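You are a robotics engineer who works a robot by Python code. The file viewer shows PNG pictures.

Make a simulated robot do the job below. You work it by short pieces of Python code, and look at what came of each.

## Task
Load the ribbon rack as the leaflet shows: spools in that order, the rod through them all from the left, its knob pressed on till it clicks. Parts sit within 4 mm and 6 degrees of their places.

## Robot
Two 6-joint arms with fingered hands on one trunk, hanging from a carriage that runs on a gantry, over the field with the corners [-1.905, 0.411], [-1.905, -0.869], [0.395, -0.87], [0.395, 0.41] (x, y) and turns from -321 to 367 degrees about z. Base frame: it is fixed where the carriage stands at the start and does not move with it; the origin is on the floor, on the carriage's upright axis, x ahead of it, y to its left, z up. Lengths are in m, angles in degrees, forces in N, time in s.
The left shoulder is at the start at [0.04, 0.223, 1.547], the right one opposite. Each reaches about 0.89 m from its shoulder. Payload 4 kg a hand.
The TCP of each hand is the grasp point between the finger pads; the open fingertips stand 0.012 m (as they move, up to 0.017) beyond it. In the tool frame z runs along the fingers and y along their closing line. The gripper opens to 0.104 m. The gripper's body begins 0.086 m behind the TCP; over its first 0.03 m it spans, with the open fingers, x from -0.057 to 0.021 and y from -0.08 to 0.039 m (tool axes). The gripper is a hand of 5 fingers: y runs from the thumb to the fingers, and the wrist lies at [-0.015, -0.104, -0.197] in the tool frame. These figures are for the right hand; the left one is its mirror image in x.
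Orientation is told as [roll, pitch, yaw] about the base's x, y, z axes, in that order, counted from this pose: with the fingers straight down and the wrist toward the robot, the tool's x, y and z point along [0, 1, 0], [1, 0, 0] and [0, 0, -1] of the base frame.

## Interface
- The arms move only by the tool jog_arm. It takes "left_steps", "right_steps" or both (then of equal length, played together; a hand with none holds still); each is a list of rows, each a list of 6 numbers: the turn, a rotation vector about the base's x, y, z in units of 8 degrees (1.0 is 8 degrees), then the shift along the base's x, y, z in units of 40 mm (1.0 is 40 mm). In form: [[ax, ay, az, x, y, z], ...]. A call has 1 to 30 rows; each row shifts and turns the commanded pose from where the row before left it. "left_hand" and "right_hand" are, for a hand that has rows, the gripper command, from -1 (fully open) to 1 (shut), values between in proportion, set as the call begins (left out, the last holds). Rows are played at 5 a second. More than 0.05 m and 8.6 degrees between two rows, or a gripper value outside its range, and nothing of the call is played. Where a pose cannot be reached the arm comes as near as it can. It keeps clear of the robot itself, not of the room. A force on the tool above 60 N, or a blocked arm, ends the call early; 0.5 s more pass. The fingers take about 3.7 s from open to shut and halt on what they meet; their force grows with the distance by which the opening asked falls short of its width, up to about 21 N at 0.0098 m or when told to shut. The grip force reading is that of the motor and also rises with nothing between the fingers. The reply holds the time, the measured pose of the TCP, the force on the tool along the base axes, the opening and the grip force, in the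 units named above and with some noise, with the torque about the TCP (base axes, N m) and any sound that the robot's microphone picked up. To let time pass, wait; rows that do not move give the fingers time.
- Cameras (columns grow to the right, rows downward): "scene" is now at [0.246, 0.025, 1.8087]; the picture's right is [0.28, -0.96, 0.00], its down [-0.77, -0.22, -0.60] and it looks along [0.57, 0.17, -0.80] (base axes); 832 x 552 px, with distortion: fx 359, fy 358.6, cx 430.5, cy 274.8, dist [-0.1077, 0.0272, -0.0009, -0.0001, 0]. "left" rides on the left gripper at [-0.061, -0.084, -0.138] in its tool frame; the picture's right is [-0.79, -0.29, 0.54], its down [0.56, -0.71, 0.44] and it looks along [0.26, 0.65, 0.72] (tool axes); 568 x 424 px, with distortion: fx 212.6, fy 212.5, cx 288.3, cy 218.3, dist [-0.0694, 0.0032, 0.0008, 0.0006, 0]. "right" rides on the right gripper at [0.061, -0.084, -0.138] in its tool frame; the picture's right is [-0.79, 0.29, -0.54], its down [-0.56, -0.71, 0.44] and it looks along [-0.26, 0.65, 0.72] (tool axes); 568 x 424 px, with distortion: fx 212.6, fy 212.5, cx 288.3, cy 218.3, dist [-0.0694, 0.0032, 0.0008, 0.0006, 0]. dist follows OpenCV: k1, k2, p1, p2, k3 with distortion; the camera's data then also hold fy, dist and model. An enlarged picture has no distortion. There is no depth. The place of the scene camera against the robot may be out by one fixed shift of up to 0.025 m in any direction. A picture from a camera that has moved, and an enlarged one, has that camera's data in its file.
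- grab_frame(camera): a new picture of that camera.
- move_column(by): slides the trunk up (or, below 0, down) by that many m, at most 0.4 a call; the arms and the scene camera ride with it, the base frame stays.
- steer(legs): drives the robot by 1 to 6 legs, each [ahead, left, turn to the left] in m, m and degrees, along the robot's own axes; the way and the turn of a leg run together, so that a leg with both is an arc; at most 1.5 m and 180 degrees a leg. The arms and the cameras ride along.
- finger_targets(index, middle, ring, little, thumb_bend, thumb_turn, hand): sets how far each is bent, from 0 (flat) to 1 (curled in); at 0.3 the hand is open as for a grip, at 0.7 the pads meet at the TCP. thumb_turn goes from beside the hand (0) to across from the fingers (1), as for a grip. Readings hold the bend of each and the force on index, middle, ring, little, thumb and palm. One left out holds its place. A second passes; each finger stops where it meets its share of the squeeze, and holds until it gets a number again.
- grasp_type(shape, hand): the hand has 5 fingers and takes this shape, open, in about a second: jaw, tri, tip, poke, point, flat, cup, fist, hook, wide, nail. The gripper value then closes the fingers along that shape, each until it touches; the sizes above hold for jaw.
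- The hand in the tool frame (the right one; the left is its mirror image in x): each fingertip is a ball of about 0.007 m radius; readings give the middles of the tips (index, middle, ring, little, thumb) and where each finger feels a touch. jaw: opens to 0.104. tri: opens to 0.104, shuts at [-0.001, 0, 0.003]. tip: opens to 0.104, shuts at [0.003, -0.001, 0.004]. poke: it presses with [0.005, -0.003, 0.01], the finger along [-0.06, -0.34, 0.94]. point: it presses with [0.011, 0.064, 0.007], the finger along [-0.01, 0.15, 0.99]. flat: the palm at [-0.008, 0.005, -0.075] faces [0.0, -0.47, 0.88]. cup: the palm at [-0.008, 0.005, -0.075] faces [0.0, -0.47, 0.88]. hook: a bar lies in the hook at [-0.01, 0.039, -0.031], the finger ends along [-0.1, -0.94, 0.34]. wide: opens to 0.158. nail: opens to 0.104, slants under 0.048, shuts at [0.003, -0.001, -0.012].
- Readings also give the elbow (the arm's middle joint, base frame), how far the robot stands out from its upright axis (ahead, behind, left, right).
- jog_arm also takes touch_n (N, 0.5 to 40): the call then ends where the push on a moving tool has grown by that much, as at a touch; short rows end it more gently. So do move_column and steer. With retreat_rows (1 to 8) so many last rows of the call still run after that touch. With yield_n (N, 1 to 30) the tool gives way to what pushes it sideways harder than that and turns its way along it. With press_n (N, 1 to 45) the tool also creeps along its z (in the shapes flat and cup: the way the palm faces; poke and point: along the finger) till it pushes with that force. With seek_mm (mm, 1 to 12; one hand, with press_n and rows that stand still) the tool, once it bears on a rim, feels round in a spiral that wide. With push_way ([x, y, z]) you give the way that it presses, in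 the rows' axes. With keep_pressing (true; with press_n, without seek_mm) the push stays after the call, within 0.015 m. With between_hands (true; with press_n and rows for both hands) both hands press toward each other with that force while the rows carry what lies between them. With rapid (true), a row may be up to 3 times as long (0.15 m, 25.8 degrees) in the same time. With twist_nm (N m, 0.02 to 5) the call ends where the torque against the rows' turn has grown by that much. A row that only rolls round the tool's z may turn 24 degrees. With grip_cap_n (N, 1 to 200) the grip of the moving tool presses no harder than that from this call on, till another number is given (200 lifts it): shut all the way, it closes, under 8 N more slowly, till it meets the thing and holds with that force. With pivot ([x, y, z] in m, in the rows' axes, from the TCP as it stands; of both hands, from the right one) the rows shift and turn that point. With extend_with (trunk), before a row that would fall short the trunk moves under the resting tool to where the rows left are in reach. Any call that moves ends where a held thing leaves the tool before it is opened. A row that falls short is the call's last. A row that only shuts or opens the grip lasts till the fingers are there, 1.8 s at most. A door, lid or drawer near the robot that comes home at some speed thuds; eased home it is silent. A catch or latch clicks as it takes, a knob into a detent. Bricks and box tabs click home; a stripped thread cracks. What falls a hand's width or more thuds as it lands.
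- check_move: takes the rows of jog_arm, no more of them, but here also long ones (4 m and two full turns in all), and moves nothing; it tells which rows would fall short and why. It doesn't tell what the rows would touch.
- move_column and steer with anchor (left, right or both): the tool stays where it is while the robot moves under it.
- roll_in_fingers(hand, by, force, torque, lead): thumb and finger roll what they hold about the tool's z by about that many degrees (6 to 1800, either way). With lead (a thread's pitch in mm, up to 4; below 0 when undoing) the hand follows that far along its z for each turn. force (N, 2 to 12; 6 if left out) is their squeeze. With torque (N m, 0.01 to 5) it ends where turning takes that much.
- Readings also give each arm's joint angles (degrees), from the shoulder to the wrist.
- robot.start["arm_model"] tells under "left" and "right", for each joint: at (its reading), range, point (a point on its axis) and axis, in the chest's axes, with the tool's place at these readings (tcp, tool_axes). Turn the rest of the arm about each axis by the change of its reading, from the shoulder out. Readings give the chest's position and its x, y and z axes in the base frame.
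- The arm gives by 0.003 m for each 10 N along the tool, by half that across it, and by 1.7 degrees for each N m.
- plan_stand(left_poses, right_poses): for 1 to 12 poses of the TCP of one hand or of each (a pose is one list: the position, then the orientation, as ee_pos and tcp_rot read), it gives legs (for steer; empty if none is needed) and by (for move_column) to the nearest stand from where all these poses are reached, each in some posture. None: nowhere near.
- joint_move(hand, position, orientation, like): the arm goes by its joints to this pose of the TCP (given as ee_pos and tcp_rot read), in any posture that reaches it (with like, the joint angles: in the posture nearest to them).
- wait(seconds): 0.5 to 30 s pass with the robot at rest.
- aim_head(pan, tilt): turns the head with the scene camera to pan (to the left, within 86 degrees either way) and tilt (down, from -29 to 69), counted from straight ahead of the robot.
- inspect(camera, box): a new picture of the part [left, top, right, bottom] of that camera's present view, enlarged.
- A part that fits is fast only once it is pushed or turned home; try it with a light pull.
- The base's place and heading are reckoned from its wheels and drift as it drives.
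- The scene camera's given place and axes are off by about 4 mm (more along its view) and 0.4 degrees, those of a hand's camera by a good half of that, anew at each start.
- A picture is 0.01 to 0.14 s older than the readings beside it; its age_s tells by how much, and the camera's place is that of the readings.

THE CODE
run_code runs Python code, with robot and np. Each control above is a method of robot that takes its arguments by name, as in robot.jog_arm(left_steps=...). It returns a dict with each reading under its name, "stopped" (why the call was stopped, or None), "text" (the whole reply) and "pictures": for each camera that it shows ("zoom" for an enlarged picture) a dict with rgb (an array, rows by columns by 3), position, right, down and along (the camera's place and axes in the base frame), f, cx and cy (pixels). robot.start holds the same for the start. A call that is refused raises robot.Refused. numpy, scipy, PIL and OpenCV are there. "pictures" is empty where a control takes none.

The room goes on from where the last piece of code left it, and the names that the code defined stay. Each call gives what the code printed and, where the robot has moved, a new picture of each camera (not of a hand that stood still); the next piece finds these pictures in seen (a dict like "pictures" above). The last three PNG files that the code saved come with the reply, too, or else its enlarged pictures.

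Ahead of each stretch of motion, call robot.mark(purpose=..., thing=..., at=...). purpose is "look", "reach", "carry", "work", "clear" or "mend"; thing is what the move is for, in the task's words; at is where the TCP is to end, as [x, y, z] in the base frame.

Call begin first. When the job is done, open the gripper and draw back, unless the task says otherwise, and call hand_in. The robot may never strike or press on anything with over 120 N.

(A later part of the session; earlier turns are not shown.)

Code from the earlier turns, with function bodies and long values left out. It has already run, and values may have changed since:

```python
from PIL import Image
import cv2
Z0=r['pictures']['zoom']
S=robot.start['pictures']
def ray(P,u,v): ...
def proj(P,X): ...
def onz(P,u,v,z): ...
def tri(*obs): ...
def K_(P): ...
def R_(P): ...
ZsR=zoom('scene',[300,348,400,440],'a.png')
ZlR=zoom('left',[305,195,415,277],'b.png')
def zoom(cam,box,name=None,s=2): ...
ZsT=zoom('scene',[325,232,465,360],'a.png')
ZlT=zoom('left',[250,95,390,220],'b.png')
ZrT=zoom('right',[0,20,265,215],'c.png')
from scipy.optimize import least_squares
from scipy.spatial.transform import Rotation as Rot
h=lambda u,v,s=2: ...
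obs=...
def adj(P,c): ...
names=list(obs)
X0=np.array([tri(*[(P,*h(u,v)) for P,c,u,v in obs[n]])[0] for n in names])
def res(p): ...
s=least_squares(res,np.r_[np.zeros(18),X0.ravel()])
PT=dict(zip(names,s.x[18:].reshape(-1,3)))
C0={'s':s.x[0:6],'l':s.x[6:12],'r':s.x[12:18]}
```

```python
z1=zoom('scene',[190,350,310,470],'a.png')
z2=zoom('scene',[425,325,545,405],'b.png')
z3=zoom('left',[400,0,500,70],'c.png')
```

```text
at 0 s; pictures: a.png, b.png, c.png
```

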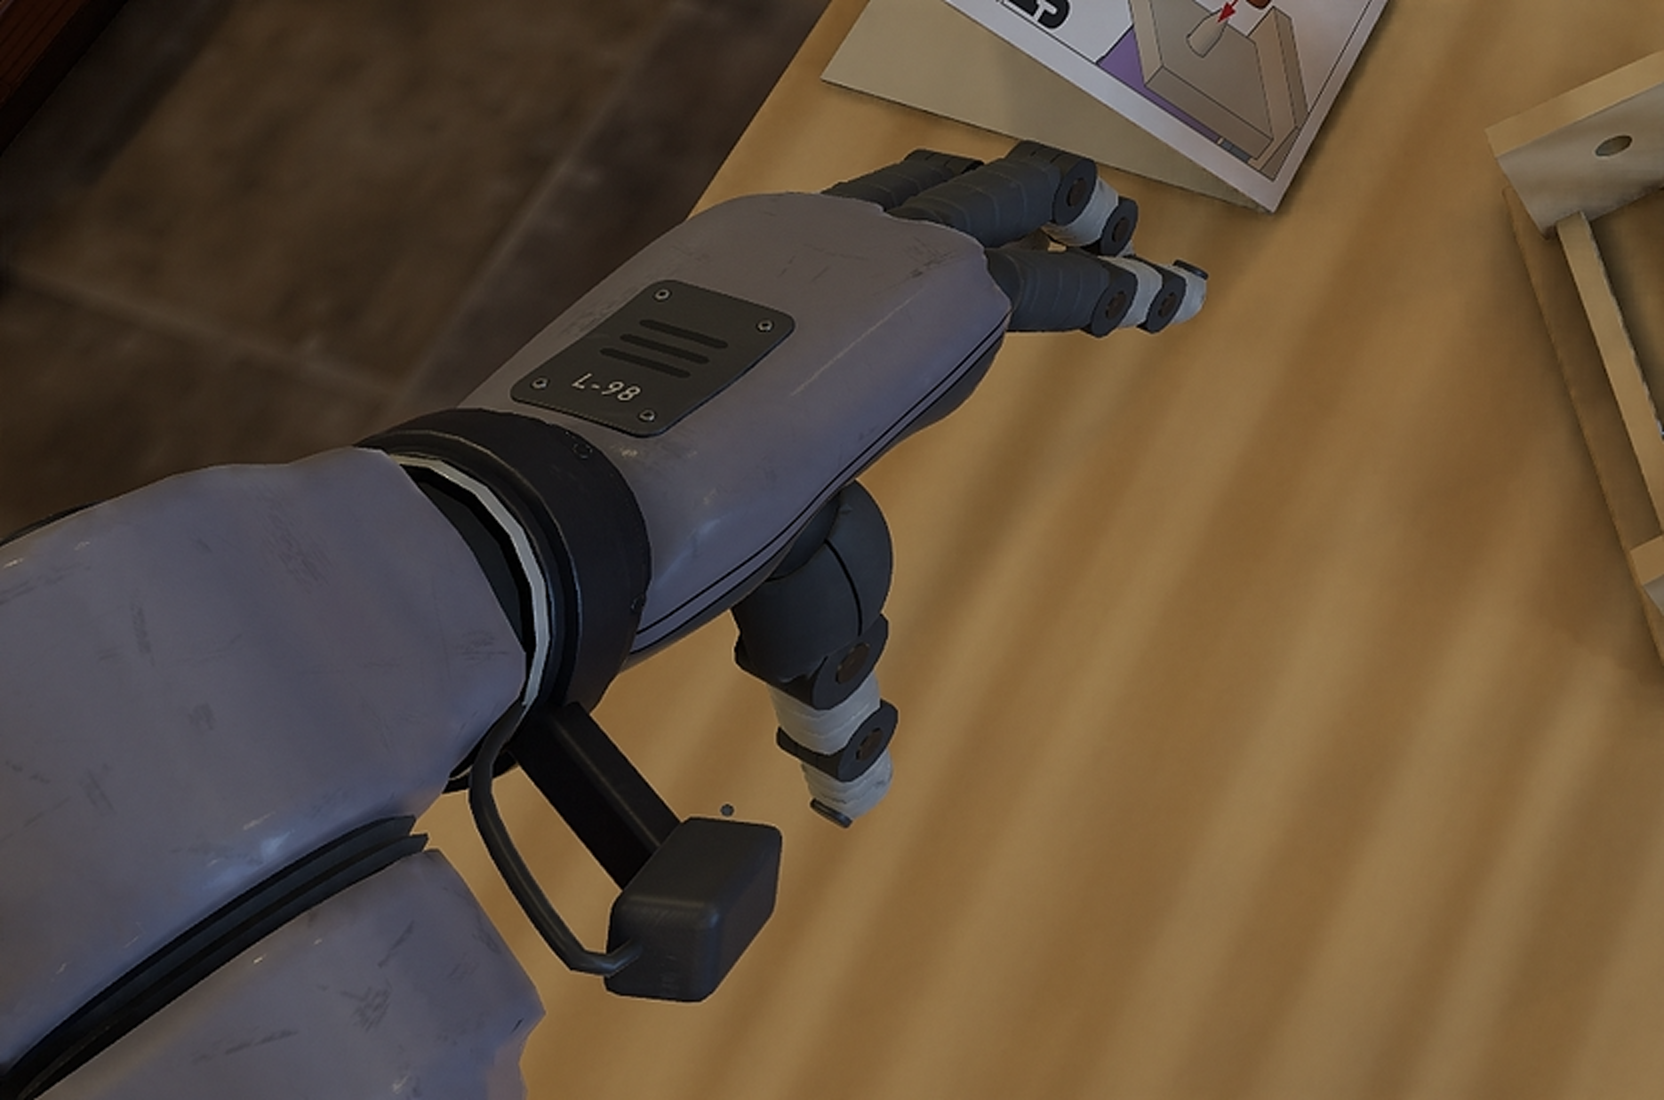

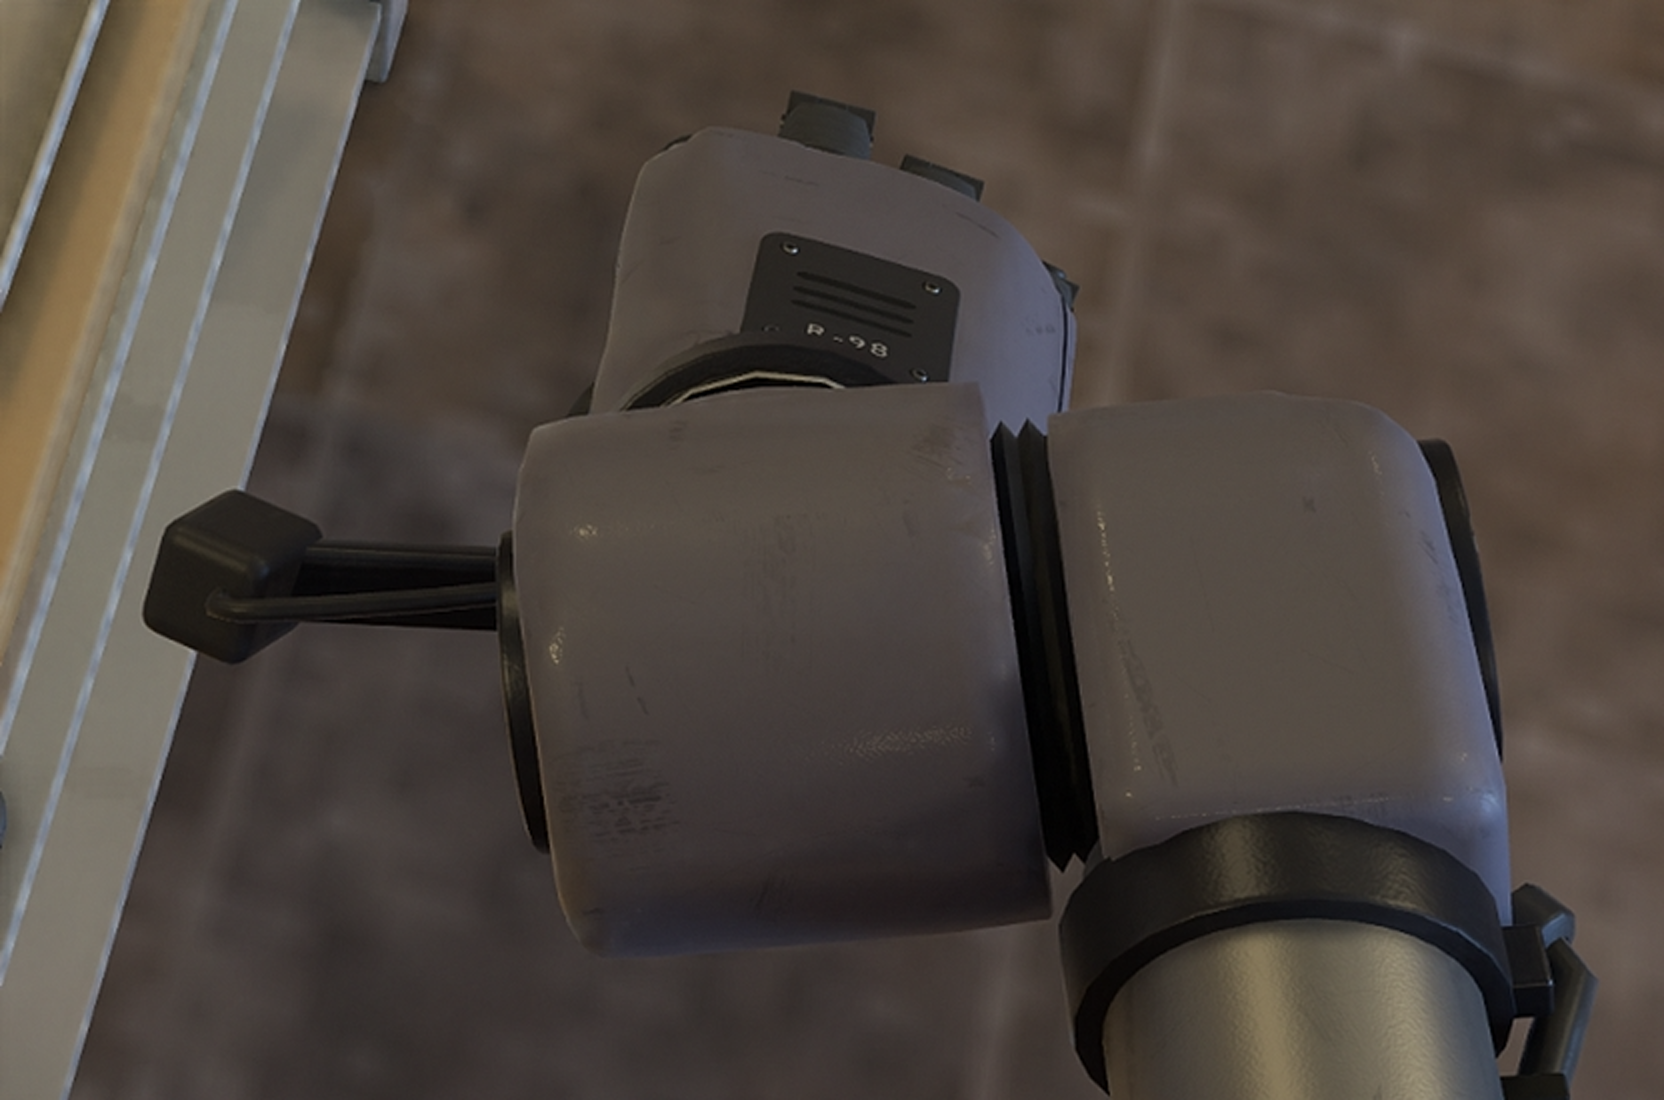

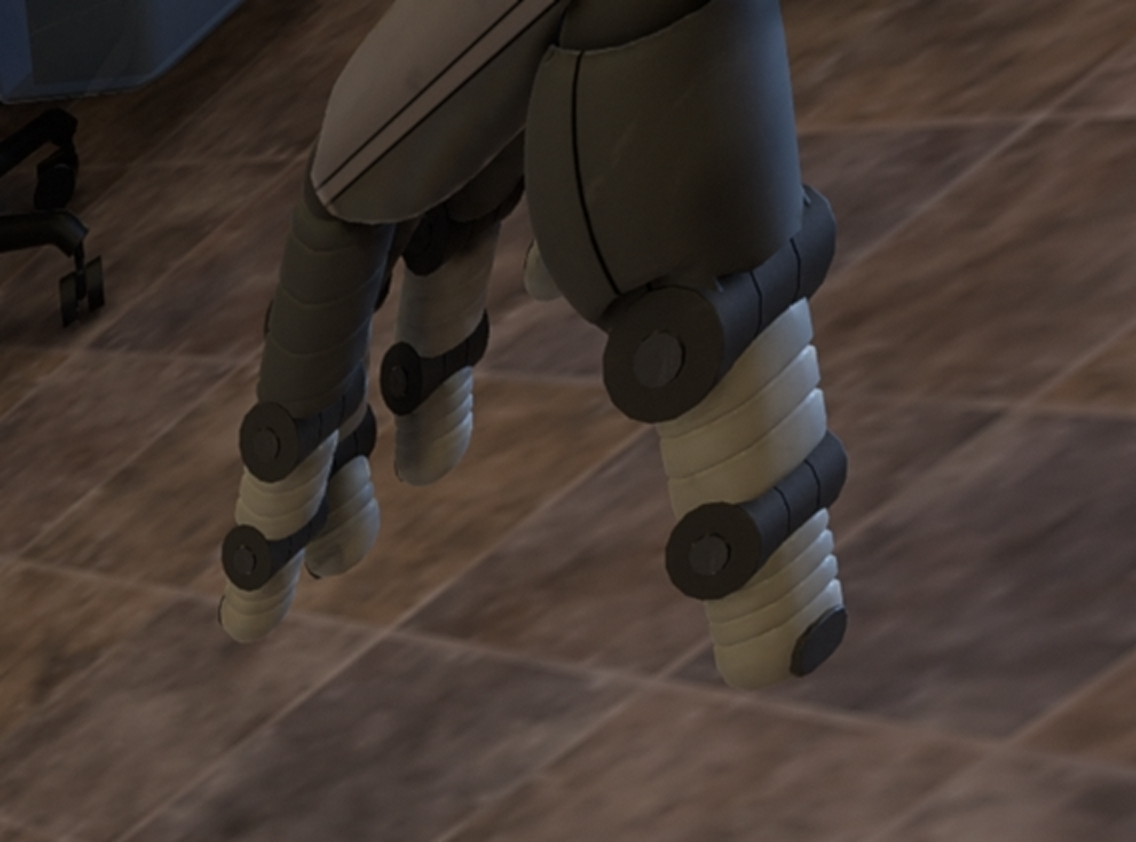

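```python
z4=zoom('right',[200,140,480,375],'a.png',3)
z5=zoom('left',[370,0,530,90],'b.png',2)
```

```text
at 0 s; pictures: a.png, b.png
```

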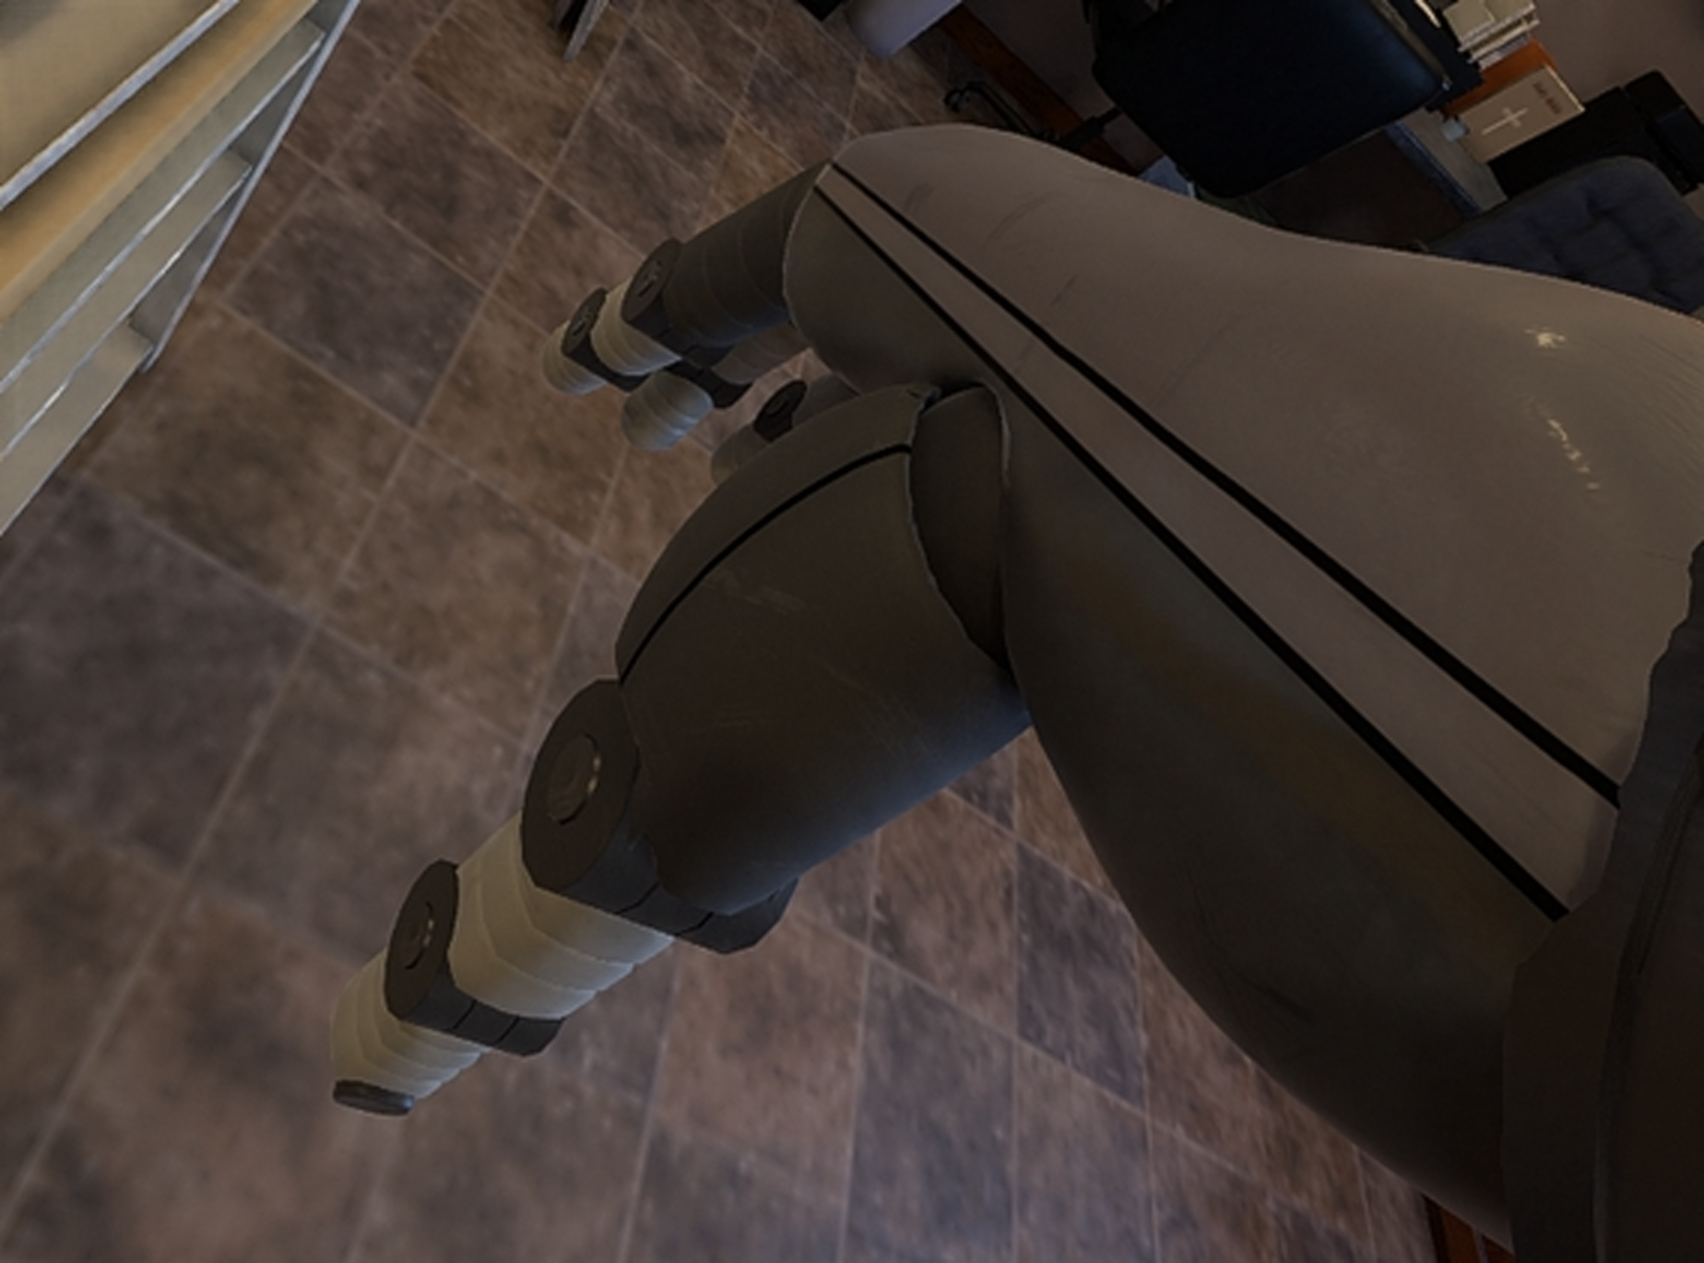

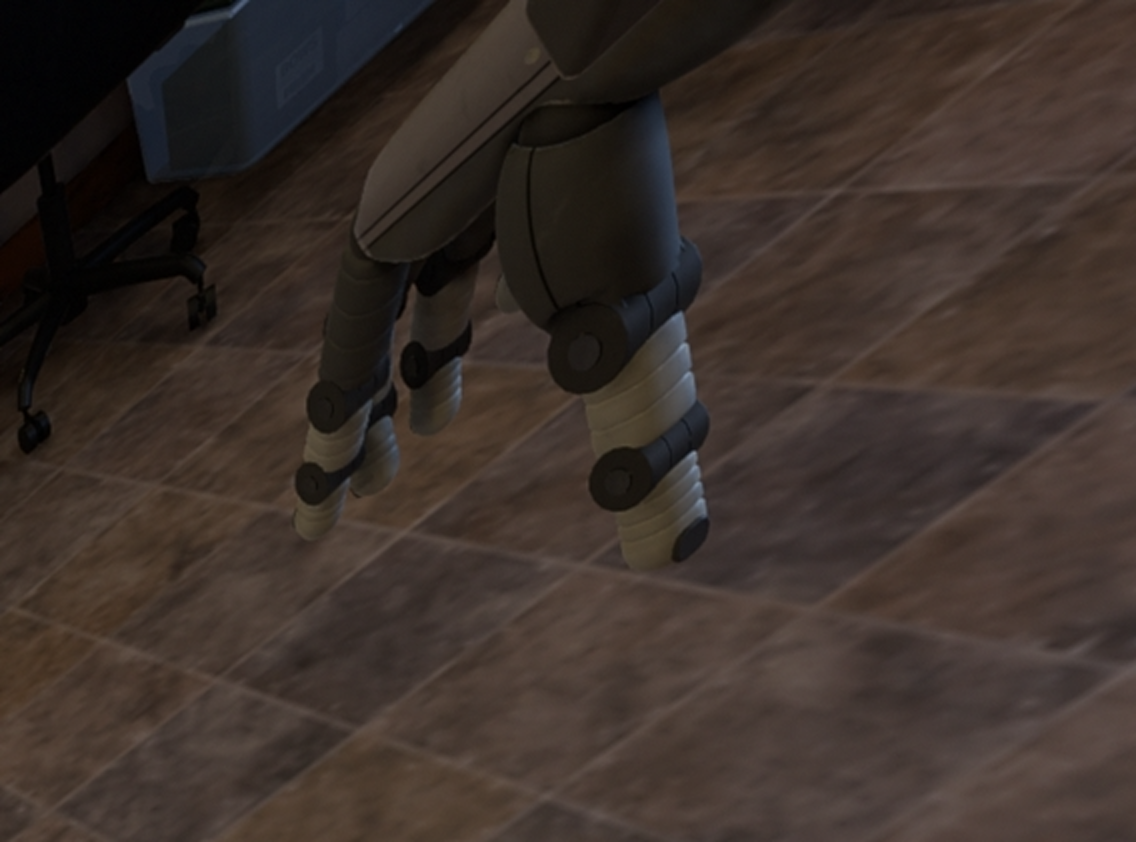

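```python
R0=np.array([[0,1,0],[1,0,0],[0,0,-1.]]).T
def Rtool(rpy): return Rot.from_euler('xyz',rpy,degrees=True).as_matrix()@R0
def rpy_of(R): return Rot.from_matrix(R@R0.T).as_euler('xyz',degrees=True)
def intool(P,pos,rpy,mirror=False):
    R=Rtool(rpy);M=np.diag([-1 if mirror else 1,1,1.]);Q=dict(P)
    Q['position']=M@R.T@(np.array(P['position'])-np.array(pos))
    for k in('right','down','along'):Q[k]=M@R.T@np.array(P[k])
    return Q
st=robot.start
A=intool(z4,st['right_ee_pos'],st['right_tcp_rot'])
B=intool(z3,st['right_ee_pos'],st['right_tcp_rot'])
Cc=intool(adj(z1,C0['s']),st['left_ee_pos'],st['left_tcp_rot'],True)
D=intool(adj(z2,C0['s']),st['right_ee_pos'],st['right_tcp_rot'])
print(A['position'])
for n,a,b,c in [('tMCP',(571,778),(657,360),(851,663)),('tIP',(418,935),(708,553),(869,743)),('iPIP',(647,281),(265,441),(1115,303)),('iDIP',(581,324),(246,559),(1168,303)),('palmtip',(826,176),(322,196),(1010,316)),('thenar0',(908,448),(580,52),(828,540))]:
    print(n,tri((A,*h(*a,3)),(B,*h(*b))),tri((A,*h(*a,3)),(B,*h(*b)),(Cc,*h(*c))))
print('rDIP',tri((A,*h(778,408,3)),(B,*h(398,380))))
print('itip',tri((A,*h(570,362,3)),(B,*h(250,615))))
print('mtip',tri((A,*h(652,420,3)),(B,*h(335,548))))
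print('ttip',tri((A,*h(385,1045,3)),(B,*h(775,640))))
def onx(P,u,v,x):
    o,d=ray(P,u,v); return o+d*(x-o[0])/d[0]
print('mPIP',onx(Cc,*h(1078,190),0.0),'mDIP',onx(Cc,*h(1123,226),-0.001))
print('iPIP',onx(Cc,*h(1115,303),0.021))
print('thenar inner',onx(B,*h(527,180),0.003),onx(B,*h(570,290),0.003),'palm edge',onx(B,*h(390,224),0.015),onx(B,*h(480,165),0.015))
# leaflet
Za=adj(Z0,C0['s'])
b1=onz(Za,457,511,.762);b2=onz(Za,617,210,.762);print(b1,b2,onz(Za,301,465,.762))
print(onx(Za,216,354,b1[0]),onx(Za,457,40,b2[0]))
Ta=adj(ZsT,C0['s'])
for uv in [(697,28),(1358,182),(1050,1060),(266,830)]:print(onz(Ta,*h(*uv),.775))
print(onz(Ta,*h(1452,10),.762),onz(Ta,*h(1105,1090),.762))
for uv in [(748,620),(924,620),(836,545),(836,694),(809,618),(863,618),(788,618),(884,618)]:print(np.linalg.norm(onz(Ta,*h(*uv),.7947)-PT['purple']))
```

```text
[ 0.0592 -0.0859 -0.1386]
tMCP (array([ 0.0138, -0.0456, -0.0526]), [0.8, 0.8]) (array([ 0.0134, -0.0439, -0.0509]), [1.8, 0.8, 2.0])
tIP (array([ 0.0096, -0.0561, -0.0205]), [1.0, 1.0]) (array([ 0.0094, -0.0546, -0.0189]), [2.1, 0.6, 2.2])
iPIP (array([ 0.0175,  0.0413, -0.0371]), [1.3, 1.3]) (array([ 0.0174,  0.0435, -0.0354]), [1.7, 1.8, 2.1])
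iDIP (array([ 0.0168,  0.0494, -0.013 ]), [1.1, 1.1]) (array([ 0.0165,  0.0523, -0.0106]), [1.5, 1.8, 2.2])
palmtip (array([ 0.0168,  0.0266, -0.0782]), [0.5, 0.5]) (array([ 0.0188,  0.0255, -0.0783]), [1.6, 1.3, 2.7])
thenar0 (array([ 0.0169, -0.0287, -0.0956]), [0.7, 0.7]) (array([ 0.0184, -0.0286, -0.0953]), [1.9, 1.0, 2.7])
rDIP (array([-0.0252,  0.058 , -0.0182]), [1.2, 1.2])
itip (array([0.0098, 0.0581, 0.0052]), [1.3, 1.3])
mtip (array([-0.0123,  0.0598,  0.0066]), [1.3, 1.3])
ttip (array([ 0.0006, -0.0637, -0.0004]), [1.5, 1.5])
mPIP [ 0.      0.064  -0.0412] mDIP [-0.001   0.0663 -0.0117]
iPIP [ 0.021   0.0434 -0.038 ]
thenar inner [ 0.003  -0.0034 -0.0707] [ 0.003  -0.014  -0.0545] palm edge [ 0.015   0.0127 -0.0728] [ 0.015  -0.0071 -0.0808]
[0.523  0.5416 0.762 ] [0.9447 0.5439 0.762 ] [0.5215 0.7324 0.762 ]
[0.523  0.6887 1.0272] [0.9447 0.688  1.0237]
[1.1334 0.5036 0.775 ]
[1.1281 0.185  0.775 ]
[0.6886 0.1923 0.775 ]
[0.6942 0.5092 0.775 ]
[1.2555 0.1697 0.762 ] [0.6885 0.1714 0.762 ]
0.034620297567186716
0.03491040592163812
0.03426816962052303
0.03513136037376174
0.010581620658105965
0.01076195229811808
0.01887326111755988
0.019052887322909037
at 0 s; pictures: none, as the robot has not moved
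```

```python
print('cam body',tri((Cc,*h(695,908)),(D,*h(228,575))))
Ss=adj(S['scene'],C0['s']);print('basket',onz(Ss,232,530,.82),onz(Ss,160,548,.82),onz(Ss,238,551,.82))
AM=st['arm_model']
def rotm(ax,ang):
    ax=np.array(ax,float);ax=ax/np.linalg.norm(ax);K=np.array([[0,-ax[2],ax[1]],[ax[2],0,-ax[0]],[-ax[1],ax[0],0]]);t=np.radians(ang)
    return np.eye(3)+np.sin(t)*K+(1-np.cos(t))*K@K
JI=[0,1,3,4,5,6]
def fk(hand,q,full=False):
    m=AM[hand];R=np.eye(3);t=np.zeros(3);pts=[];axs=[]
    for k,j in enumerate(JI):
        p=np.array(m['point'][j]);a=np.array(m['axis'][j])
        pts.append(R@p+t);axs.append(R@a)
        Rj=rotm(a,q[k]-m['at'][j]);t=t+R@(p-Rj@p);R=R@Rj
    P=R@np.array(m['tcp'])+t;T=R@np.array(m['tool_axes']).T
    return (P,T,np.array(pts),np.array(axs)) if full else (P,T)
LIM=np.array([AM['left']['range'][j] for j in JI])
def ik(hand,P,T,q0,it=40):
    q=np.array(q0,float)
    for i in range(it):
        p,t,pts,axs=fk(hand,q,True)
        e=np.r_[P-p,0.25*Rot.from_matrix(T@t.T).as_rotvec()]
        if np.linalg.norm(e)<2e-4:break
        J=np.vstack([np.cross(axs,p-pts).T,0.25*axs.T])
        dq=np.degrees(J.T@np.linalg.solve(J@J.T+1e-4*np.eye(6),e))
        q=np.clip(q+dq*min(1,30/np.abs(dq).max()),LIM[:,0],LIM[:,1])
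    return q,np.linalg.norm(e)
def tochest(stand,P,T):
    Rz=rotm([0,0,1],stand[2]);return Rz.T@(np.array(P)-[stand[0],stand[1],stand[3]]),Rz.T@T
def margin(q): return min((q-LIM[:,0]).min(),(LIM[:,1]-q).min())
for hd in('left','right'):
    P,T,pts,axs=fk(hd,[0,0,0,0,0,0],True);print(hd,P,'\n',T,'\n',pts,'\n',axs)
print(ik('right',np.array(AM['right']['tcp']),R0,[35,-10,50,-27,-40,20]))
```

```text
cam body (array([ 0.0636, -0.0931, -0.1448]), [0.2, 0.2])
basket [0.1055 0.4801 0.82  ] [0.0173 0.6247 0.82  ] [0.0734 0.4433 0.82  ]
left [ 0.0047  0.2705 -0.8734] 
 [[ 0.      0.7986 -0.6018]
 [ 1.     -0.     -0.    ]
 [-0.0001 -0.6018 -0.7986]] 
 [[ 0.04    0.1523  0.    ]
 [ 0.04    0.223   0.    ]
 [ 0.0703  0.223  -0.3442]
 [ 0.0401  0.223  -0.443 ]
 [ 0.0401  0.2855 -0.653 ]
 [ 0.04    0.2855 -0.7081]] 
 [[ 0.     -1.      0.    ]
 [ 1.      0.     -0.    ]
 [ 0.     -0.9999 -0.    ]
 [ 0.0001 -0.      1.    ]
 [-0.0001 -1.     -0.    ]
 [ 0.0001  0.      1.    ]]
right [ 0.0047 -0.2704 -0.8733] 
 [[ 0.      0.7986 -0.6018]
 [ 1.      0.      0.0001]
 [ 0.0001 -0.6018 -0.7986]] 
 [[ 0.04   -0.1524  0.    ]
 [ 0.04   -0.223   0.    ]
 [ 0.0703 -0.223  -0.3441]
 [ 0.04   -0.2229 -0.443 ]
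 [ 0.04   -0.2854 -0.653 ]
 [ 0.04   -0.2854 -0.708 ]] 
 [[ 0.     -1.      0.    ]
 [-1.      0.     -0.0001]
 [-0.     -1.     -0.    ]
 [ 0.0001  0.     -1.    ]
 [-0.0001 -1.     -0.0001]
 [ 0.      0.0001 -1.    ]]
(array([ 38.1545, -23.    ,  18.0465, -54.6757, -31.2282,  50.888 ]), np.float64(0.031179581931811022))
at 0 s; pictures: none, as the robot has not moved
```

```python
FING={'i':([[.009,.022,-.078],[.009,.044,-.036],[.0095,.053,-.012],[.011,.058,.003]],[.010,.0085,.0075,.007]),
'm':([[-.010,.030,-.080],[-.010,.064,-.041],[-.010,.065,-.013],[-.010,.059,.004]],[.010,.009,.008,.007]),
'r':([[-.029,.026,-.082],[-.031,.056,-.045],[-.032,.060,-.017],[-.031,.059,0]],[.010,.009,.008,.007]),
'l':([[-.047,.016,-.087],[-.051,.042,-.056],[-.053,.051,-.035],[-.055,.055,-.018]],[.010,.008,.0075,.007]),
't':([[.002,-.030,-.100],[.001,-.044,-.051],[0,-.055,-.019],[0,-.060,.002]],[.019,.012,.0095,.008])}
def seg(p,q,r0,r1,n):
    t=np.linspace(0,1,n)[:,None];return np.c_[np.array(p)*(1-t)+np.array(q)*t,r0*(1-t)+r1*t]
def handmodel(b,hand='right'):
    o=[];lab=[]
    for k,bb in zip('imrlt',b):
        P,r=FING[k];P=np.array(P);ang=(bb-.3)/.4*(-29 if k=='t' else 35)
        if bb<.3 and k!='t':ang=(bb-.3)/.3*32
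        Rm=rotm([1,0,0],ang);P=(P-P[0])@Rm.T+P[0]
        for j in range(3):
            s_=seg(P[j],P[j+1],r[j],r[j+1],6);o.append(s_);lab+=[k+str(j)]*6
        if k=='t':
            Q=(np.array([[.002,-.028,-.09],[.002,-.029,-.068]])-P[0])@Rm.T+P[0];o.append(seg(Q[0],Q[1],.02,.019,3));lab+=['thenar']*3
    for k,x in zip('imrl',[.007,-.01,-.028,-.044]):
        p=np.array(FING[k][0][0]);p[0]=x;o.append(seg(p,[x*.7-.005,-.045,-.122],.013,.02,8));lab+=['palm']*8
    o.append(seg([-.015,-.058,-.135],[-.015,-.104,-.197],.036,.05,4));lab+=['wrist']*4
    o.append(seg([.064,-.093,-.145],[.02,-.07,-.14],.02,.01,4));lab+=['cam']*4
    o=np.vstack(o)
    if hand=='left':o[:,0]*=-1
    return o,np.array(lab)
def sdbox(P,c,hs):
    d=np.abs(P-c)-hs;return np.linalg.norm(np.maximum(d,0),axis=1)+np.minimum(d.max(1),0)
def sdcyl(P,c,ax,r,hh):
    v=P-c;t=v@ax;rr=np.linalg.norm(v-np.outer(t,ax),axis=1);d=np.c_[rr-r,np.abs(t)-hh]
    return np.linalg.norm(np.maximum(d,0),axis=1)+np.minimum(d.max(1),0)
ez=np.array([0,0,1.])
def setrack(c,yaw):
    global RC,ra,rn,RYAW
    RC=np.array(c,float);RYAW=yaw;ra=np.array([np.cos(np.radians(yaw)),np.sin(np.radians(yaw)),0]);rn=np.cross(ez,ra)
setrack([0,0,0],43.8);setrack((PT['hN']+PT['hF'])/2+0.006*ra,43.8);print(RC)
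slot=lambda i:RC+ra*(i-2)*0.029
SP={k:PT[k]-[0,0,.0143] for k in['red','yellow','green','blue','purple']}
def world(P,tray=(),slots=(),rod=True,knob=True):
    D={}
    D['table']=sdbox(P,np.array([.4,.47,.38]),np.array([.855,.3,.382]))
    D['trayfloor']=sdbox(P,np.array([.911,.348,.762]),np.array([.22,.16,.004]))
    for n,c,hs in[('rimN',[.693,.35,.769],[.003,.16,.007]),('rimF',[1.129,.345,.769],[.003,.16,.007]),('rimL',[.911,.505,.769],[.22,.003,.007]),('rimR',[.911,.19,.769],[.22,.003,.007])]:D[n]=sdbox(P,np.array(c),np.array(hs))
    Q=np.c_[(P-RC)@ra,(P-RC)@rn,P[:,2]-RC[2]]
    D['upL']=sdbox(Q,np.array([-.0785,0,-.012]),np.array([.006,.036,.040]));D['upR']=sdbox(Q,np.array([.0785,0,-.012]),np.array([.006,.036,.040]))
    D['base']=sdbox(Q,np.array([0,0,-.055]),np.array([.1,.045,.006]));D['rails']=sdbox(Q,np.array([0,0,-.045]),np.array([.073,.03,.009]))
    u=np.array([0,.146,.263]);L=np.linalg.norm(u);u/=L;w=np.cross([1,0,0],u);V=P-[.734,.543,.762]
    D['leaflet']=sdbox(np.c_[V[:,0],V@u,V@w],np.array([0,L/2,-.02]),np.array([.212,L/2,.02]))
    for k in tray:D[k]=sdcyl(P,SP[k],ez,.0348,.0143)
    for i in slots:D['slot%d'%i]=sdcyl(P,slot(i),ra,.0348,.0143)
    if rod:D['rod']=np.minimum(sdcyl(P,np.array([.865,.2485,.781]),np.array([1,0,0.]),.010,.095),sdcyl(P,np.array([.762,.25,.781]),np.array([1,0,0.]),.012,.012))
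    if knob:D['knob']=sdcyl(P,np.array([1.11,.268,.78]),ez,.013,.014)
    return D
def clear(Hm_,P,T,skip=(),n=3,**kw):
    o,lab=Hm_;W=o[:,:3]@T.T+P;out=[]
    for k,d in world(W,**kw).items():
        d=d-o[:,3]
        if k in('trayfloor','table') and len(skip):d=np.where(np.isin(lab,skip),1,d)
        j=d.argmin();out.append((round(float(d[j])*1000,1),k,str(lab[j])))
    return sorted(out)[:n]
def Tilt(yaw,lean): # lean>0: hand leans toward the tool's +x side
    return Rtool([0,0,yaw])@rotm([0,1,0],-lean)
G=np.array([0,0,.007])
print(Tilt(0,45))
Hc=handmodel([.43,.43,.2,.2,.43])
for name,i,sl,sg in[('red',0,(),-1),('yellow',1,(0,),-1),('green+',2,(0,1),-1),('green-',2,(0,1,3,4),1),('blue',3,(0,1,4),1),('purple',4,(0,1),1),('purple last',4,(0,1,2,3),1)]:
    for al in(35,40,45,50):
        s_=[]
        for ga in(0,12,24):
            T=rotm(ra,ga)@Tilt(RYAW+90,sg*al);s_.append(clear(Hc,slot(i)-T@G,T,slots=sl,n=2))
        print(name,al,s_)
```

```text
[0.51   0.3588 0.8234]
[[ 0.      1.      0.    ]
 [ 0.7071  0.     -0.7071]
 [-0.7071  0.     -0.7071]]
red 35 [[(0.0, 'upL', 'i2'), (24.7, 'rails', 'm2')], [(-1.3, 'upL', 'i2'), (22.8, 'rails', 't2')], [(-2.4, 'upL', 'i2'), (13.9, 'rails', 't2')]]
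red 40 [[(0.4, 'upL', 'i2'), (24.1, 'rails', 'm2')], [(-1.0, 'upL', 'i2'), (22.3, 'upR', 'palm')], [(-1.9, 'upL', 'i2'), (13.8, 'rails', 't2')]]
red 45 [[(0.8, 'upL', 'i2'), (16.1, 'upR', 'palm')], [(-0.6, 'upL', 'i2'), (11.6, 'upR', 'palm')], [(-1.3, 'upL', 'i2'), (8.5, 'upR', 'palm')]]
red 50 [[(1.2, 'upL', 'i2'), (6.3, 'upR', 'palm')], [(-0.1, 'upL', 'i2'), (1.4, 'upR', 'palm')], [(-0.7, 'upL', 'i2'), (-0.5, 'upR', 'palm')]]
yellow 35 [[(1.4, 'slot0', 'i2'), (9.1, 'upR', 'l0')], [(1.4, 'slot0', 'i2'), (12.8, 'upR', 'l0')], [(1.4, 'slot0', 'i2'), (12.8, 'upR', 'palm')]]
yellow 40 [[(1.7, 'slot0', 'i2'), (2.3, 'upR', 'l0')], [(1.7, 'slot0', 'i2'), (5.3, 'upR', 'l0')], [(1.7, 'slot0', 'i2'), (4.4, 'upR', 'palm')]]
yellow 45 [[(-4.7, 'upR', 'palm'), (2.2, 'slot0', 'i2')], [(-2.6, 'upR', 'l0'), (2.2, 'slot0', 'i2')], [(-4.1, 'upR', 'palm'), (2.2, 'slot0', 'i2')]]
yellow 50 [[(-11.8, 'upR', 'palm'), (2.7, 'slot0', 'i2')], [(-11.1, 'upR', 'palm'), (2.7, 'slot0', 'i2')], [(-13.2, 'upR', 'palm'), (2.7, 'slot0', 'i2')]]
green+ 35 [[(-2.3, 'upR', 'l0'), (1.4, 'slot1', 'i2')], [(1.3, 'upR', 'l0'), (1.4, 'slot1', 'i2')], [(1.4, 'slot1', 'i2'), (4.4, 'upR', 'l1')]]
green+ 40 [[(-4.9, 'upR', 'l0'), (1.7, 'slot1', 'i2')], [(-4.2, 'upR', 'l0'), (1.7, 'slot1', 'i2')], [(-0.1, 'upR', 'l1'), (1.7, 'slot1', 'i2')]]
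green+ 45 [[(-2.8, 'upR', 'l0'), (2.2, 'slot1', 'i2')], [(-5.4, 'upR', 'l0'), (2.2, 'slot1', 'i2')], [(-4.7, 'upR', 'l0'), (2.2, 'slot1', 'i2')]]
green+ 50 [[(-7.1, 'upR', 'r0'), (2.7, 'slot1', 'i2')], [(-3.7, 'upR', 'l0'), (2.7, 'slot1', 'i2')], [(-4.3, 'upR', 'l0'), (2.7, 'slot1', 'i2')]]
green- 35 [[(-2.6, 'slot1', 'i1'), (2.4, 'slot3', 'm2')], [(-2.6, 'slot1', 'i1'), (2.4, 'slot3', 'm2')], [(-2.6, 'slot1', 'i1'), (2.4, 'slot3', 'm2')]]
green- 40 [[(-3.0, 'slot1', 'i1'), (2.8, 'slot3', 'm2')], [(-3.0, 'slot1', 'i1'), (2.8, 'slot3', 'm2')], [(-3.0, 'slot1', 'i1'), (2.8, 'slot3', 'm2')]]
green- 45 [[(-3.5, 'slot1', 'i1'), (-0.1, 'slot0', 'i0')], [(-3.5, 'slot1', 'i1'), (-0.1, 'slot0', 'i0')], [(-3.5, 'slot1', 'i1'), (-0.1, 'slot0', 'i0')]]
green- 50 [[(-4.1, 'slot1', 'i1'), (-2.9, 'slot0', 'i0')], [(-4.1, 'slot1', 'i1'), (-2.9, 'slot0', 'i0')], [(-4.4, 'upL', 'thenar'), (-4.1, 'slot1', 'i1')]]
blue 35 [[(2.4, 'slot4', 'm2'), (6.5, 'slot1', 'i0')], [(2.4, 'slot4', 'm2'), (6.5, 'slot1', 'i0')], [(2.4, 'slot4', 'm2'), (6.5, 'slot1', 'i0')]]
blue 40 [[(2.8, 'slot4', 'm2'), (3.1, 'slot1', 'i0')], [(2.8, 'slot4', 'm2'), (3.1, 'slot1', 'i0')], [(2.8, 'slot4', 'm2'), (3.1, 'slot1', 'i0')]]
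blue 45 [[(-0.1, 'slot1', 'i0'), (3.2, 'slot4', 'm2')], [(-0.1, 'slot1', 'i0'), (3.2, 'slot4', 'm2')], [(-0.1, 'slot1', 'i0'), (3.2, 'slot4', 'm2')]]
blue 50 [[(-2.9, 'slot1', 'i0'), (3.4, 'slot0', 'thenar')], [(-2.9, 'slot1', 'i0'), (3.4, 'slot0', 'thenar')], [(-2.9, 'slot1', 'i0'), (3.4, 'slot0', 'thenar')]]
purple 35 [[(1.2, 'upR', 'm2'), (22.2, 'slot1', 'thenar')], [(-0.1, 'upR', 'm2'), (22.2, 'slot1', 'thenar')], [(-1.3, 'upR', 'm2'), (13.9, 'rails', 't2')]]
purple 40 [[(1.5, 'upR', 'm2'), (15.9, 'slot1', 'thenar')], [(0.2, 'upR', 'm2'), (15.9, 'slot1', 'thenar')], [(-0.8, 'upR', 'm2'), (13.8, 'rails', 't2')]]
purple 45 [[(1.9, 'upR', 'm2'), (9.6, 'slot1', 'thenar')], [(0.6, 'upR', 'm2'), (9.6, 'slot1', 'thenar')], [(-0.3, 'upR', 'm2'), (9.6, 'slot1', 'thenar')]]
purple 50 [[(2.3, 'upR', 'm2'), (3.4, 'slot1', 'thenar')], [(1.1, 'upR', 'm2'), (3.4, 'slot1', 'thenar')], [(0.3, 'upR', 'm2'), (3.4, 'slot1', 'thenar')]]
purple last 35 [[(-2.6, 'slot3', 'i1'), (1.2, 'upR', 'm2')], [(-2.6, 'slot3', 'i1'), (-0.1, 'upR', 'm2')], [(-2.6, 'slot3', 'i1'), (-1.3, 'upR', 'm2')]]
purple last 40 [[(-3.0, 'slot3', 'i1'), (1.5, 'upR', 'm2')], [(-3.0, 'slot3', 'i1'), (0.2, 'upR', 'm2')], [(-3.0, 'slot3', 'i1'), (-0.8, 'upR', 'm2')]]
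purple last 45 [[(-3.5, 'slot3', 'i1'), (-0.1, 'slot2', 'i0')], [(-3.5, 'slot3', 'i1'), (-0.1, 'slot2', 'i0')], [(-3.5, 'slot3', 'i1'), (-0.3, 'upR', 'm2')]]
purple last 50 [[(-4.1, 'slot3', 'i1'), (-2.9, 'slot2', 'i0')], [(-4.1, 'slot3', 'i1'), (-2.9, 'slot2', 'i0')], [(-4.1, 'slot3', 'i1'), (-2.9, 'slot2', 'i0')]]
at 0 s; pictures: none, as the robot has not moved
```

```python
Ho=handmodel([.33,.33,.0,.0,.33])
def pickpose(k,yaw,lean,up=.003,back=.004):
    T=Tilt(yaw,lean);hd=-T[:,2].copy();hd[2]=0;hd/=np.linalg.norm(hd)
    return SP[k]+ez*up+hd*back-T@G,T
order=['red','yellow','purple','blue','green']
for j,k in enumerate(order):
    lean=50 if j<2 else -44
    print(k)
    for yaw in range(-30,200,15):
        P,T=pickpose(k,yaw,lean)
        print('  ',yaw,clear(Ho,P,T,skip=('i2','m2','t2'),tray=order[j+1:],n=3))
```

```text
red
   -30 [(-33.1, 'leaflet', 'wrist'), (9.3, 'blue', 't2'), (14.6, 'trayfloor', 'i1')]
   -15 [(-30.6, 'leaflet', 'cam'), (1.8, 'blue', 't2'), (14.6, 'trayfloor', 'i1')]
   0 [(-33.4, 'leaflet', 'cam'), (0.5, 'blue', 't2'), (14.6, 'trayfloor', 'i1')]
   15 [(-7.6, 'leaflet', 'cam'), (1.2, 'blue', 't1'), (14.6, 'trayfloor', 'i1')]
   30 [(5.6, 'blue', 't1'), (14.6, 'trayfloor', 'i1'), (16.1, 'rimL', 'i1')]
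   45 [(10.3, 'rimL', 'i2'), (11.2, 'blue', 't1'), (14.6, 'trayfloor', 'i1')]
   60 [(5.6, 'rimL', 'i2'), (14.6, 'trayfloor', 'i1'), (16.7, 'blue', 'thenar')]
   75 [(3.3, 'rimL', 'i2'), (14.6, 'trayfloor', 'i1'), (18.6, 'table', 'i1')]
   90 [(4.8, 'rimL', 'i2'), (11.9, 'blue', 'i0'), (14.6, 'trayfloor', 'i1')]
   105 [(5.4, 'blue', 'i0'), (10.0, 'rimL', 'i2'), (14.6, 'trayfloor', 'i1')]
   120 [(1.3, 'blue', 'i1'), (14.6, 'trayfloor', 'i1'), (17.4, 'rimL', 'm2')]
   135 [(1.7, 'blue', 'i1'), (14.6, 'trayfloor', 'i1'), (18.6, 'table', 'i1')]
   150 [(0.4, 'blue', 'm2'), (14.6, 'trayfloor', 'i1'), (18.6, 'table', 'i1')]
   165 [(0.5, 'blue', 'm2'), (14.6, 'trayfloor', 'i1'), (18.6, 'table', 'i1')]
   180 [(7.0, 'blue', 'm2'), (14.6, 'trayfloor', 'i1'), (18.6, 'table', 'i1')]
   195 [(14.6, 'trayfloor', 'i1'), (16.9, 'blue', 'm2'), (18.6, 'table', 'i1')]
yellow
   -30 [(-64.3, 'leaflet', 'wrist'), (2.0, 'rimL', 't2'), (7.1, 'rimN', 't2')]
   -15 [(-55.6, 'leaflet', 'wrist'), (2.8, 'rimN', 't2'), (7.7, 'rimL', 't2')]
   0 [(-36.5, 'leaflet', 'wrist'), (2.0, 'rimN', 't2'), (8.0, 'rimL', 'i1')]
   15 [(-35.8, 'leaflet', 'cam'), (-1.0, 'rimL', 'i2'), (2.0, 'rimN', 't2')]
   30 [(-6.4, 'rimL', 'i2'), (-2.1, 'leaflet', 'cam'), (2.9, 'rimN', 't2')]
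   45 [(0.6, 'rimL', 'i2'), (7.5, 'rimN', 't2'), (17.1, 'trayfloor', 'i1')]
   60 [(6.5, 'rimL', 'i2'), (12.0, 'upR', 'cam'), (12.8, 'leaflet', 'r2')]
   75 [(-17.1, 'upR', 'cam'), (6.9, 'leaflet', 'r2'), (8.6, 'rimL', 'i2')]
   90 [(-11.3, 'upR', 'cam'), (6.3, 'rimL', 'i2'), (6.8, 'leaflet', 'r2')]
   105 [(0.8, 'rimL', 'i2'), (12.5, 'leaflet', 'r2'), (14.1, 'trayfloor', 'i1')]
   120 [(-6.2, 'rimL', 'i2'), (8.2, 'rimN', 'i2'), (14.0, 'trayfloor', 'i1')]
   135 [(-2.2, 'rimL', 'i2'), (1.4, 'rimN', 'i2'), (14.0, 'trayfloor', 'i1')]
   150 [(-3.9, 'rimN', 'i2'), (10.1, 'rimL', 'm2'), (14.0, 'trayfloor', 'i1')]
   165 [(-6.1, 'rimN', 'i2'), (14.0, 'trayfloor', 'i1'), (17.7, 'rimL', 'm2')]
   180 [(-4.7, 'rimN', 'i2'), (14.0, 'trayfloor', 'i1'), (17.6, 'purple', 'cam')]
   195 [(0.4, 'rimN', 'i2'), (14.0, 'trayfloor', 'i1'), (18.0, 'table', 'i1')]
purple
   -30 [(0.7, 'rod', 'r2'), (12.4, 'trayfloor', 'l2'), (13.9, 'rimR', 'l2')]
   -15 [(-9.5, 'rod', 'r2'), (12.4, 'trayfloor', 'l2'), (16.4, 'table', 'l2')]
   0 [(-10.3, 'rod', 'l2'), (12.4, 'trayfloor', 'l2'), (16.4, 'table', 'l2')]
   15 [(-0.1, 'rod', 'l2'), (12.4, 'trayfloor', 'l2'), (16.4, 'table', 'l2')]
   30 [(12.4, 'trayfloor', 'l2'), (13.2, 'rod', 'l0'), (16.4, 'table', 'l2')]
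   45 [(12.4, 'trayfloor', 'l2'), (12.9, 'rod', 't2'), (16.4, 'table', 'l2')]
   60 [(7.8, 'rod', 't2'), (12.4, 'trayfloor', 'l2'), (16.4, 'table', 'l2')]
   75 [(4.2, 'rod', 't2'), (12.4, 'trayfloor', 'l2'), (16.4, 'table', 'l2')]
   90 [(-0.4, 'blue', 'r2'), (4.0, 'rod', 't2'), (12.4, 'trayfloor', 'l2')]
   105 [(-9.9, 'blue', 'r2'), (7.6, 'rod', 't2'), (12.4, 'trayfloor', 'l2')]
   120 [(-16.7, 'blue', 'l2'), (12.4, 'trayfloor', 'l2'), (14.7, 'rod', 't2')]
   135 [(-7.0, 'blue', 'l1'), (12.4, 'trayfloor', 'l2'), (16.4, 'table', 'l2')]
   150 [(6.7, 'blue', 'l0'), (12.4, 'trayfloor', 'l2'), (16.4, 'table', 'l2')]
   165 [(12.4, 'trayfloor', 'l2'), (14.2, 'blue', 'palm'), (16.4, 'table', 'l2')]
   180 [(12.4, 'trayfloor', 'l2'), (16.4, 'table', 'l2'), (21.6, 'blue', 'palm')]
   195 [(12.4, 'trayfloor', 'l2'), (16.4, 'table', 'l2'), (26.6, 'rimN', 'r2')]
blue
   -30 [(12.1, 'rimL', 't2'), (12.9, 'trayfloor', 'l2'), (16.9, 'table', 'l2')]
   -15 [(12.9, 'trayfloor', 'l2'), (16.9, 'table', 'l2'), (25.0, 'rimL', 't2')]
   0 [(12.9, 'trayfloor', 'l2'), (16.9, 'table', 'l2'), (33.8, 'rimL', 'i2')]
   15 [(12.9, 'trayfloor', 'l2'), (16.9, 'table', 'l2'), (21.8, 'rimL', 'i2')]
   30 [(12.9, 'trayfloor', 'l2'), (13.0, 'rimL', 'i2'), (16.9, 'table', 'l2')]
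   45 [(2.3, 'rimL', 'm2'), (12.9, 'trayfloor', 'l2'), (16.9, 'table', 'l2')]
   60 [(-4.9, 'rimL', 'm2'), (12.9, 'trayfloor', 'l2'), (16.9, 'table', 'l2')]
   75 [(-1.8, 'rimL', 'm2'), (6.1, 'leaflet', 'r2'), (16.9, 'table', 'l2')]
   90 [(-9.0, 'leaflet', 'r2'), (3.1, 'rimL', 'm2'), (16.9, 'table', 'l2')]
   105 [(-17.8, 'leaflet', 'r2'), (4.4, 'rimL', 'm2'), (16.9, 'table', 'l2')]
   120 [(-26.1, 'leaflet', 'l2'), (1.9, 'rimL', 'm2'), (16.9, 'table', 'l2')]
   135 [(-26.6, 'leaflet', 'l2'), (-3.8, 'rimL', 'm2'), (16.9, 'table', 'l2')]
   150 [(-25.1, 'leaflet', 'l2'), (-4.7, 'rimL', 'm2'), (16.9, 'table', 'l2')]
   165 [(-14.3, 'leaflet', 'l2'), (3.0, 'rimL', 'm2'), (16.1, 'trayfloor', 'm1')]
   180 [(-22.8, 'leaflet', 'wrist'), (7.4, 'rimL', 'r2'), (16.1, 'trayfloor', 'm1')]
   195 [(-58.8, 'leaflet', 'wrist'), (8.8, 'rimL', 'l2'), (15.8, 'trayfloor', 'r2')]
green
   -30 [(6.7, 'rimR', 'l2'), (13.2, 'trayfloor', 'l2'), (17.2, 'table', 'l2')]
   -15 [(7.1, 'knob', 'r2'), (13.2, 'trayfloor', 'l2'), (16.4, 'rimF', 'r2')]
   0 [(-7.6, 'knob', 'r2'), (6.3, 'rimF', 'r2'), (13.2, 'trayfloor', 'l2')]
   15 [(0.2, 'knob', 'l2'), (3.2, 'rimF', 'l2'), (13.2, 'trayfloor', 'l2')]
   30 [(1.4, 'knob', 'l1'), (6.7, 'rimF', 'r2'), (15.6, 'trayfloor', 'l2')]
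   45 [(6.0, 'rimF', 'r2'), (9.2, 'knob', 'l0'), (16.0, 'trayfloor', 'r2')]
   60 [(6.0, 'rimF', 'l2'), (14.2, 'knob', 'palm'), (15.1, 'trayfloor', 'l2')]
   75 [(3.2, 'rimF', 'l2'), (13.2, 'trayfloor', 'l2'), (17.2, 'table', 'l2')]
   90 [(13.1, 'rimF', 'l2'), (13.2, 'trayfloor', 'l2'), (17.2, 'table', 'l2')]
   105 [(13.2, 'trayfloor', 'l2'), (17.2, 'table', 'l2'), (24.9, 'knob', 't1')]
   120 [(13.2, 'trayfloor', 'l2'), (17.2, 'table', 'l2'), (20.7, 'knob', 't1')]
   135 [(13.2, 'trayfloor', 'l2'), (17.2, 'table', 'l2'), (19.5, 'knob', 't2')]
   150 [(13.2, 'trayfloor', 'l2'), (17.2, 'table', 'l2'), (20.6, 'knob', 't2')]
   165 [(13.2, 'trayfloor', 'l2'), (17.2, 'table', 'l2'), (28.3, 'knob', 't2')]
   180 [(13.2, 'trayfloor', 'l2'), (17.2, 'table', 'l2'), (37.3, 'rimF', 't2')]
   195 [(13.2, 'trayfloor', 'l2'), (17.2, 'table', 'l2'), (38.5, 'rod', 'i2')]
at 0 s; pictures: none, as the robot has not moved
```

```python
zy=zoom('right',[0,40,110,125],'a.png',2)
zrod=zoom('right',[120,70,250,180],'b.png',3)
zys=zoom('scene',[322,272,392,340],'c.png',2)
```

```text
at 0 s; pictures: a.png, b.png, c.png
```

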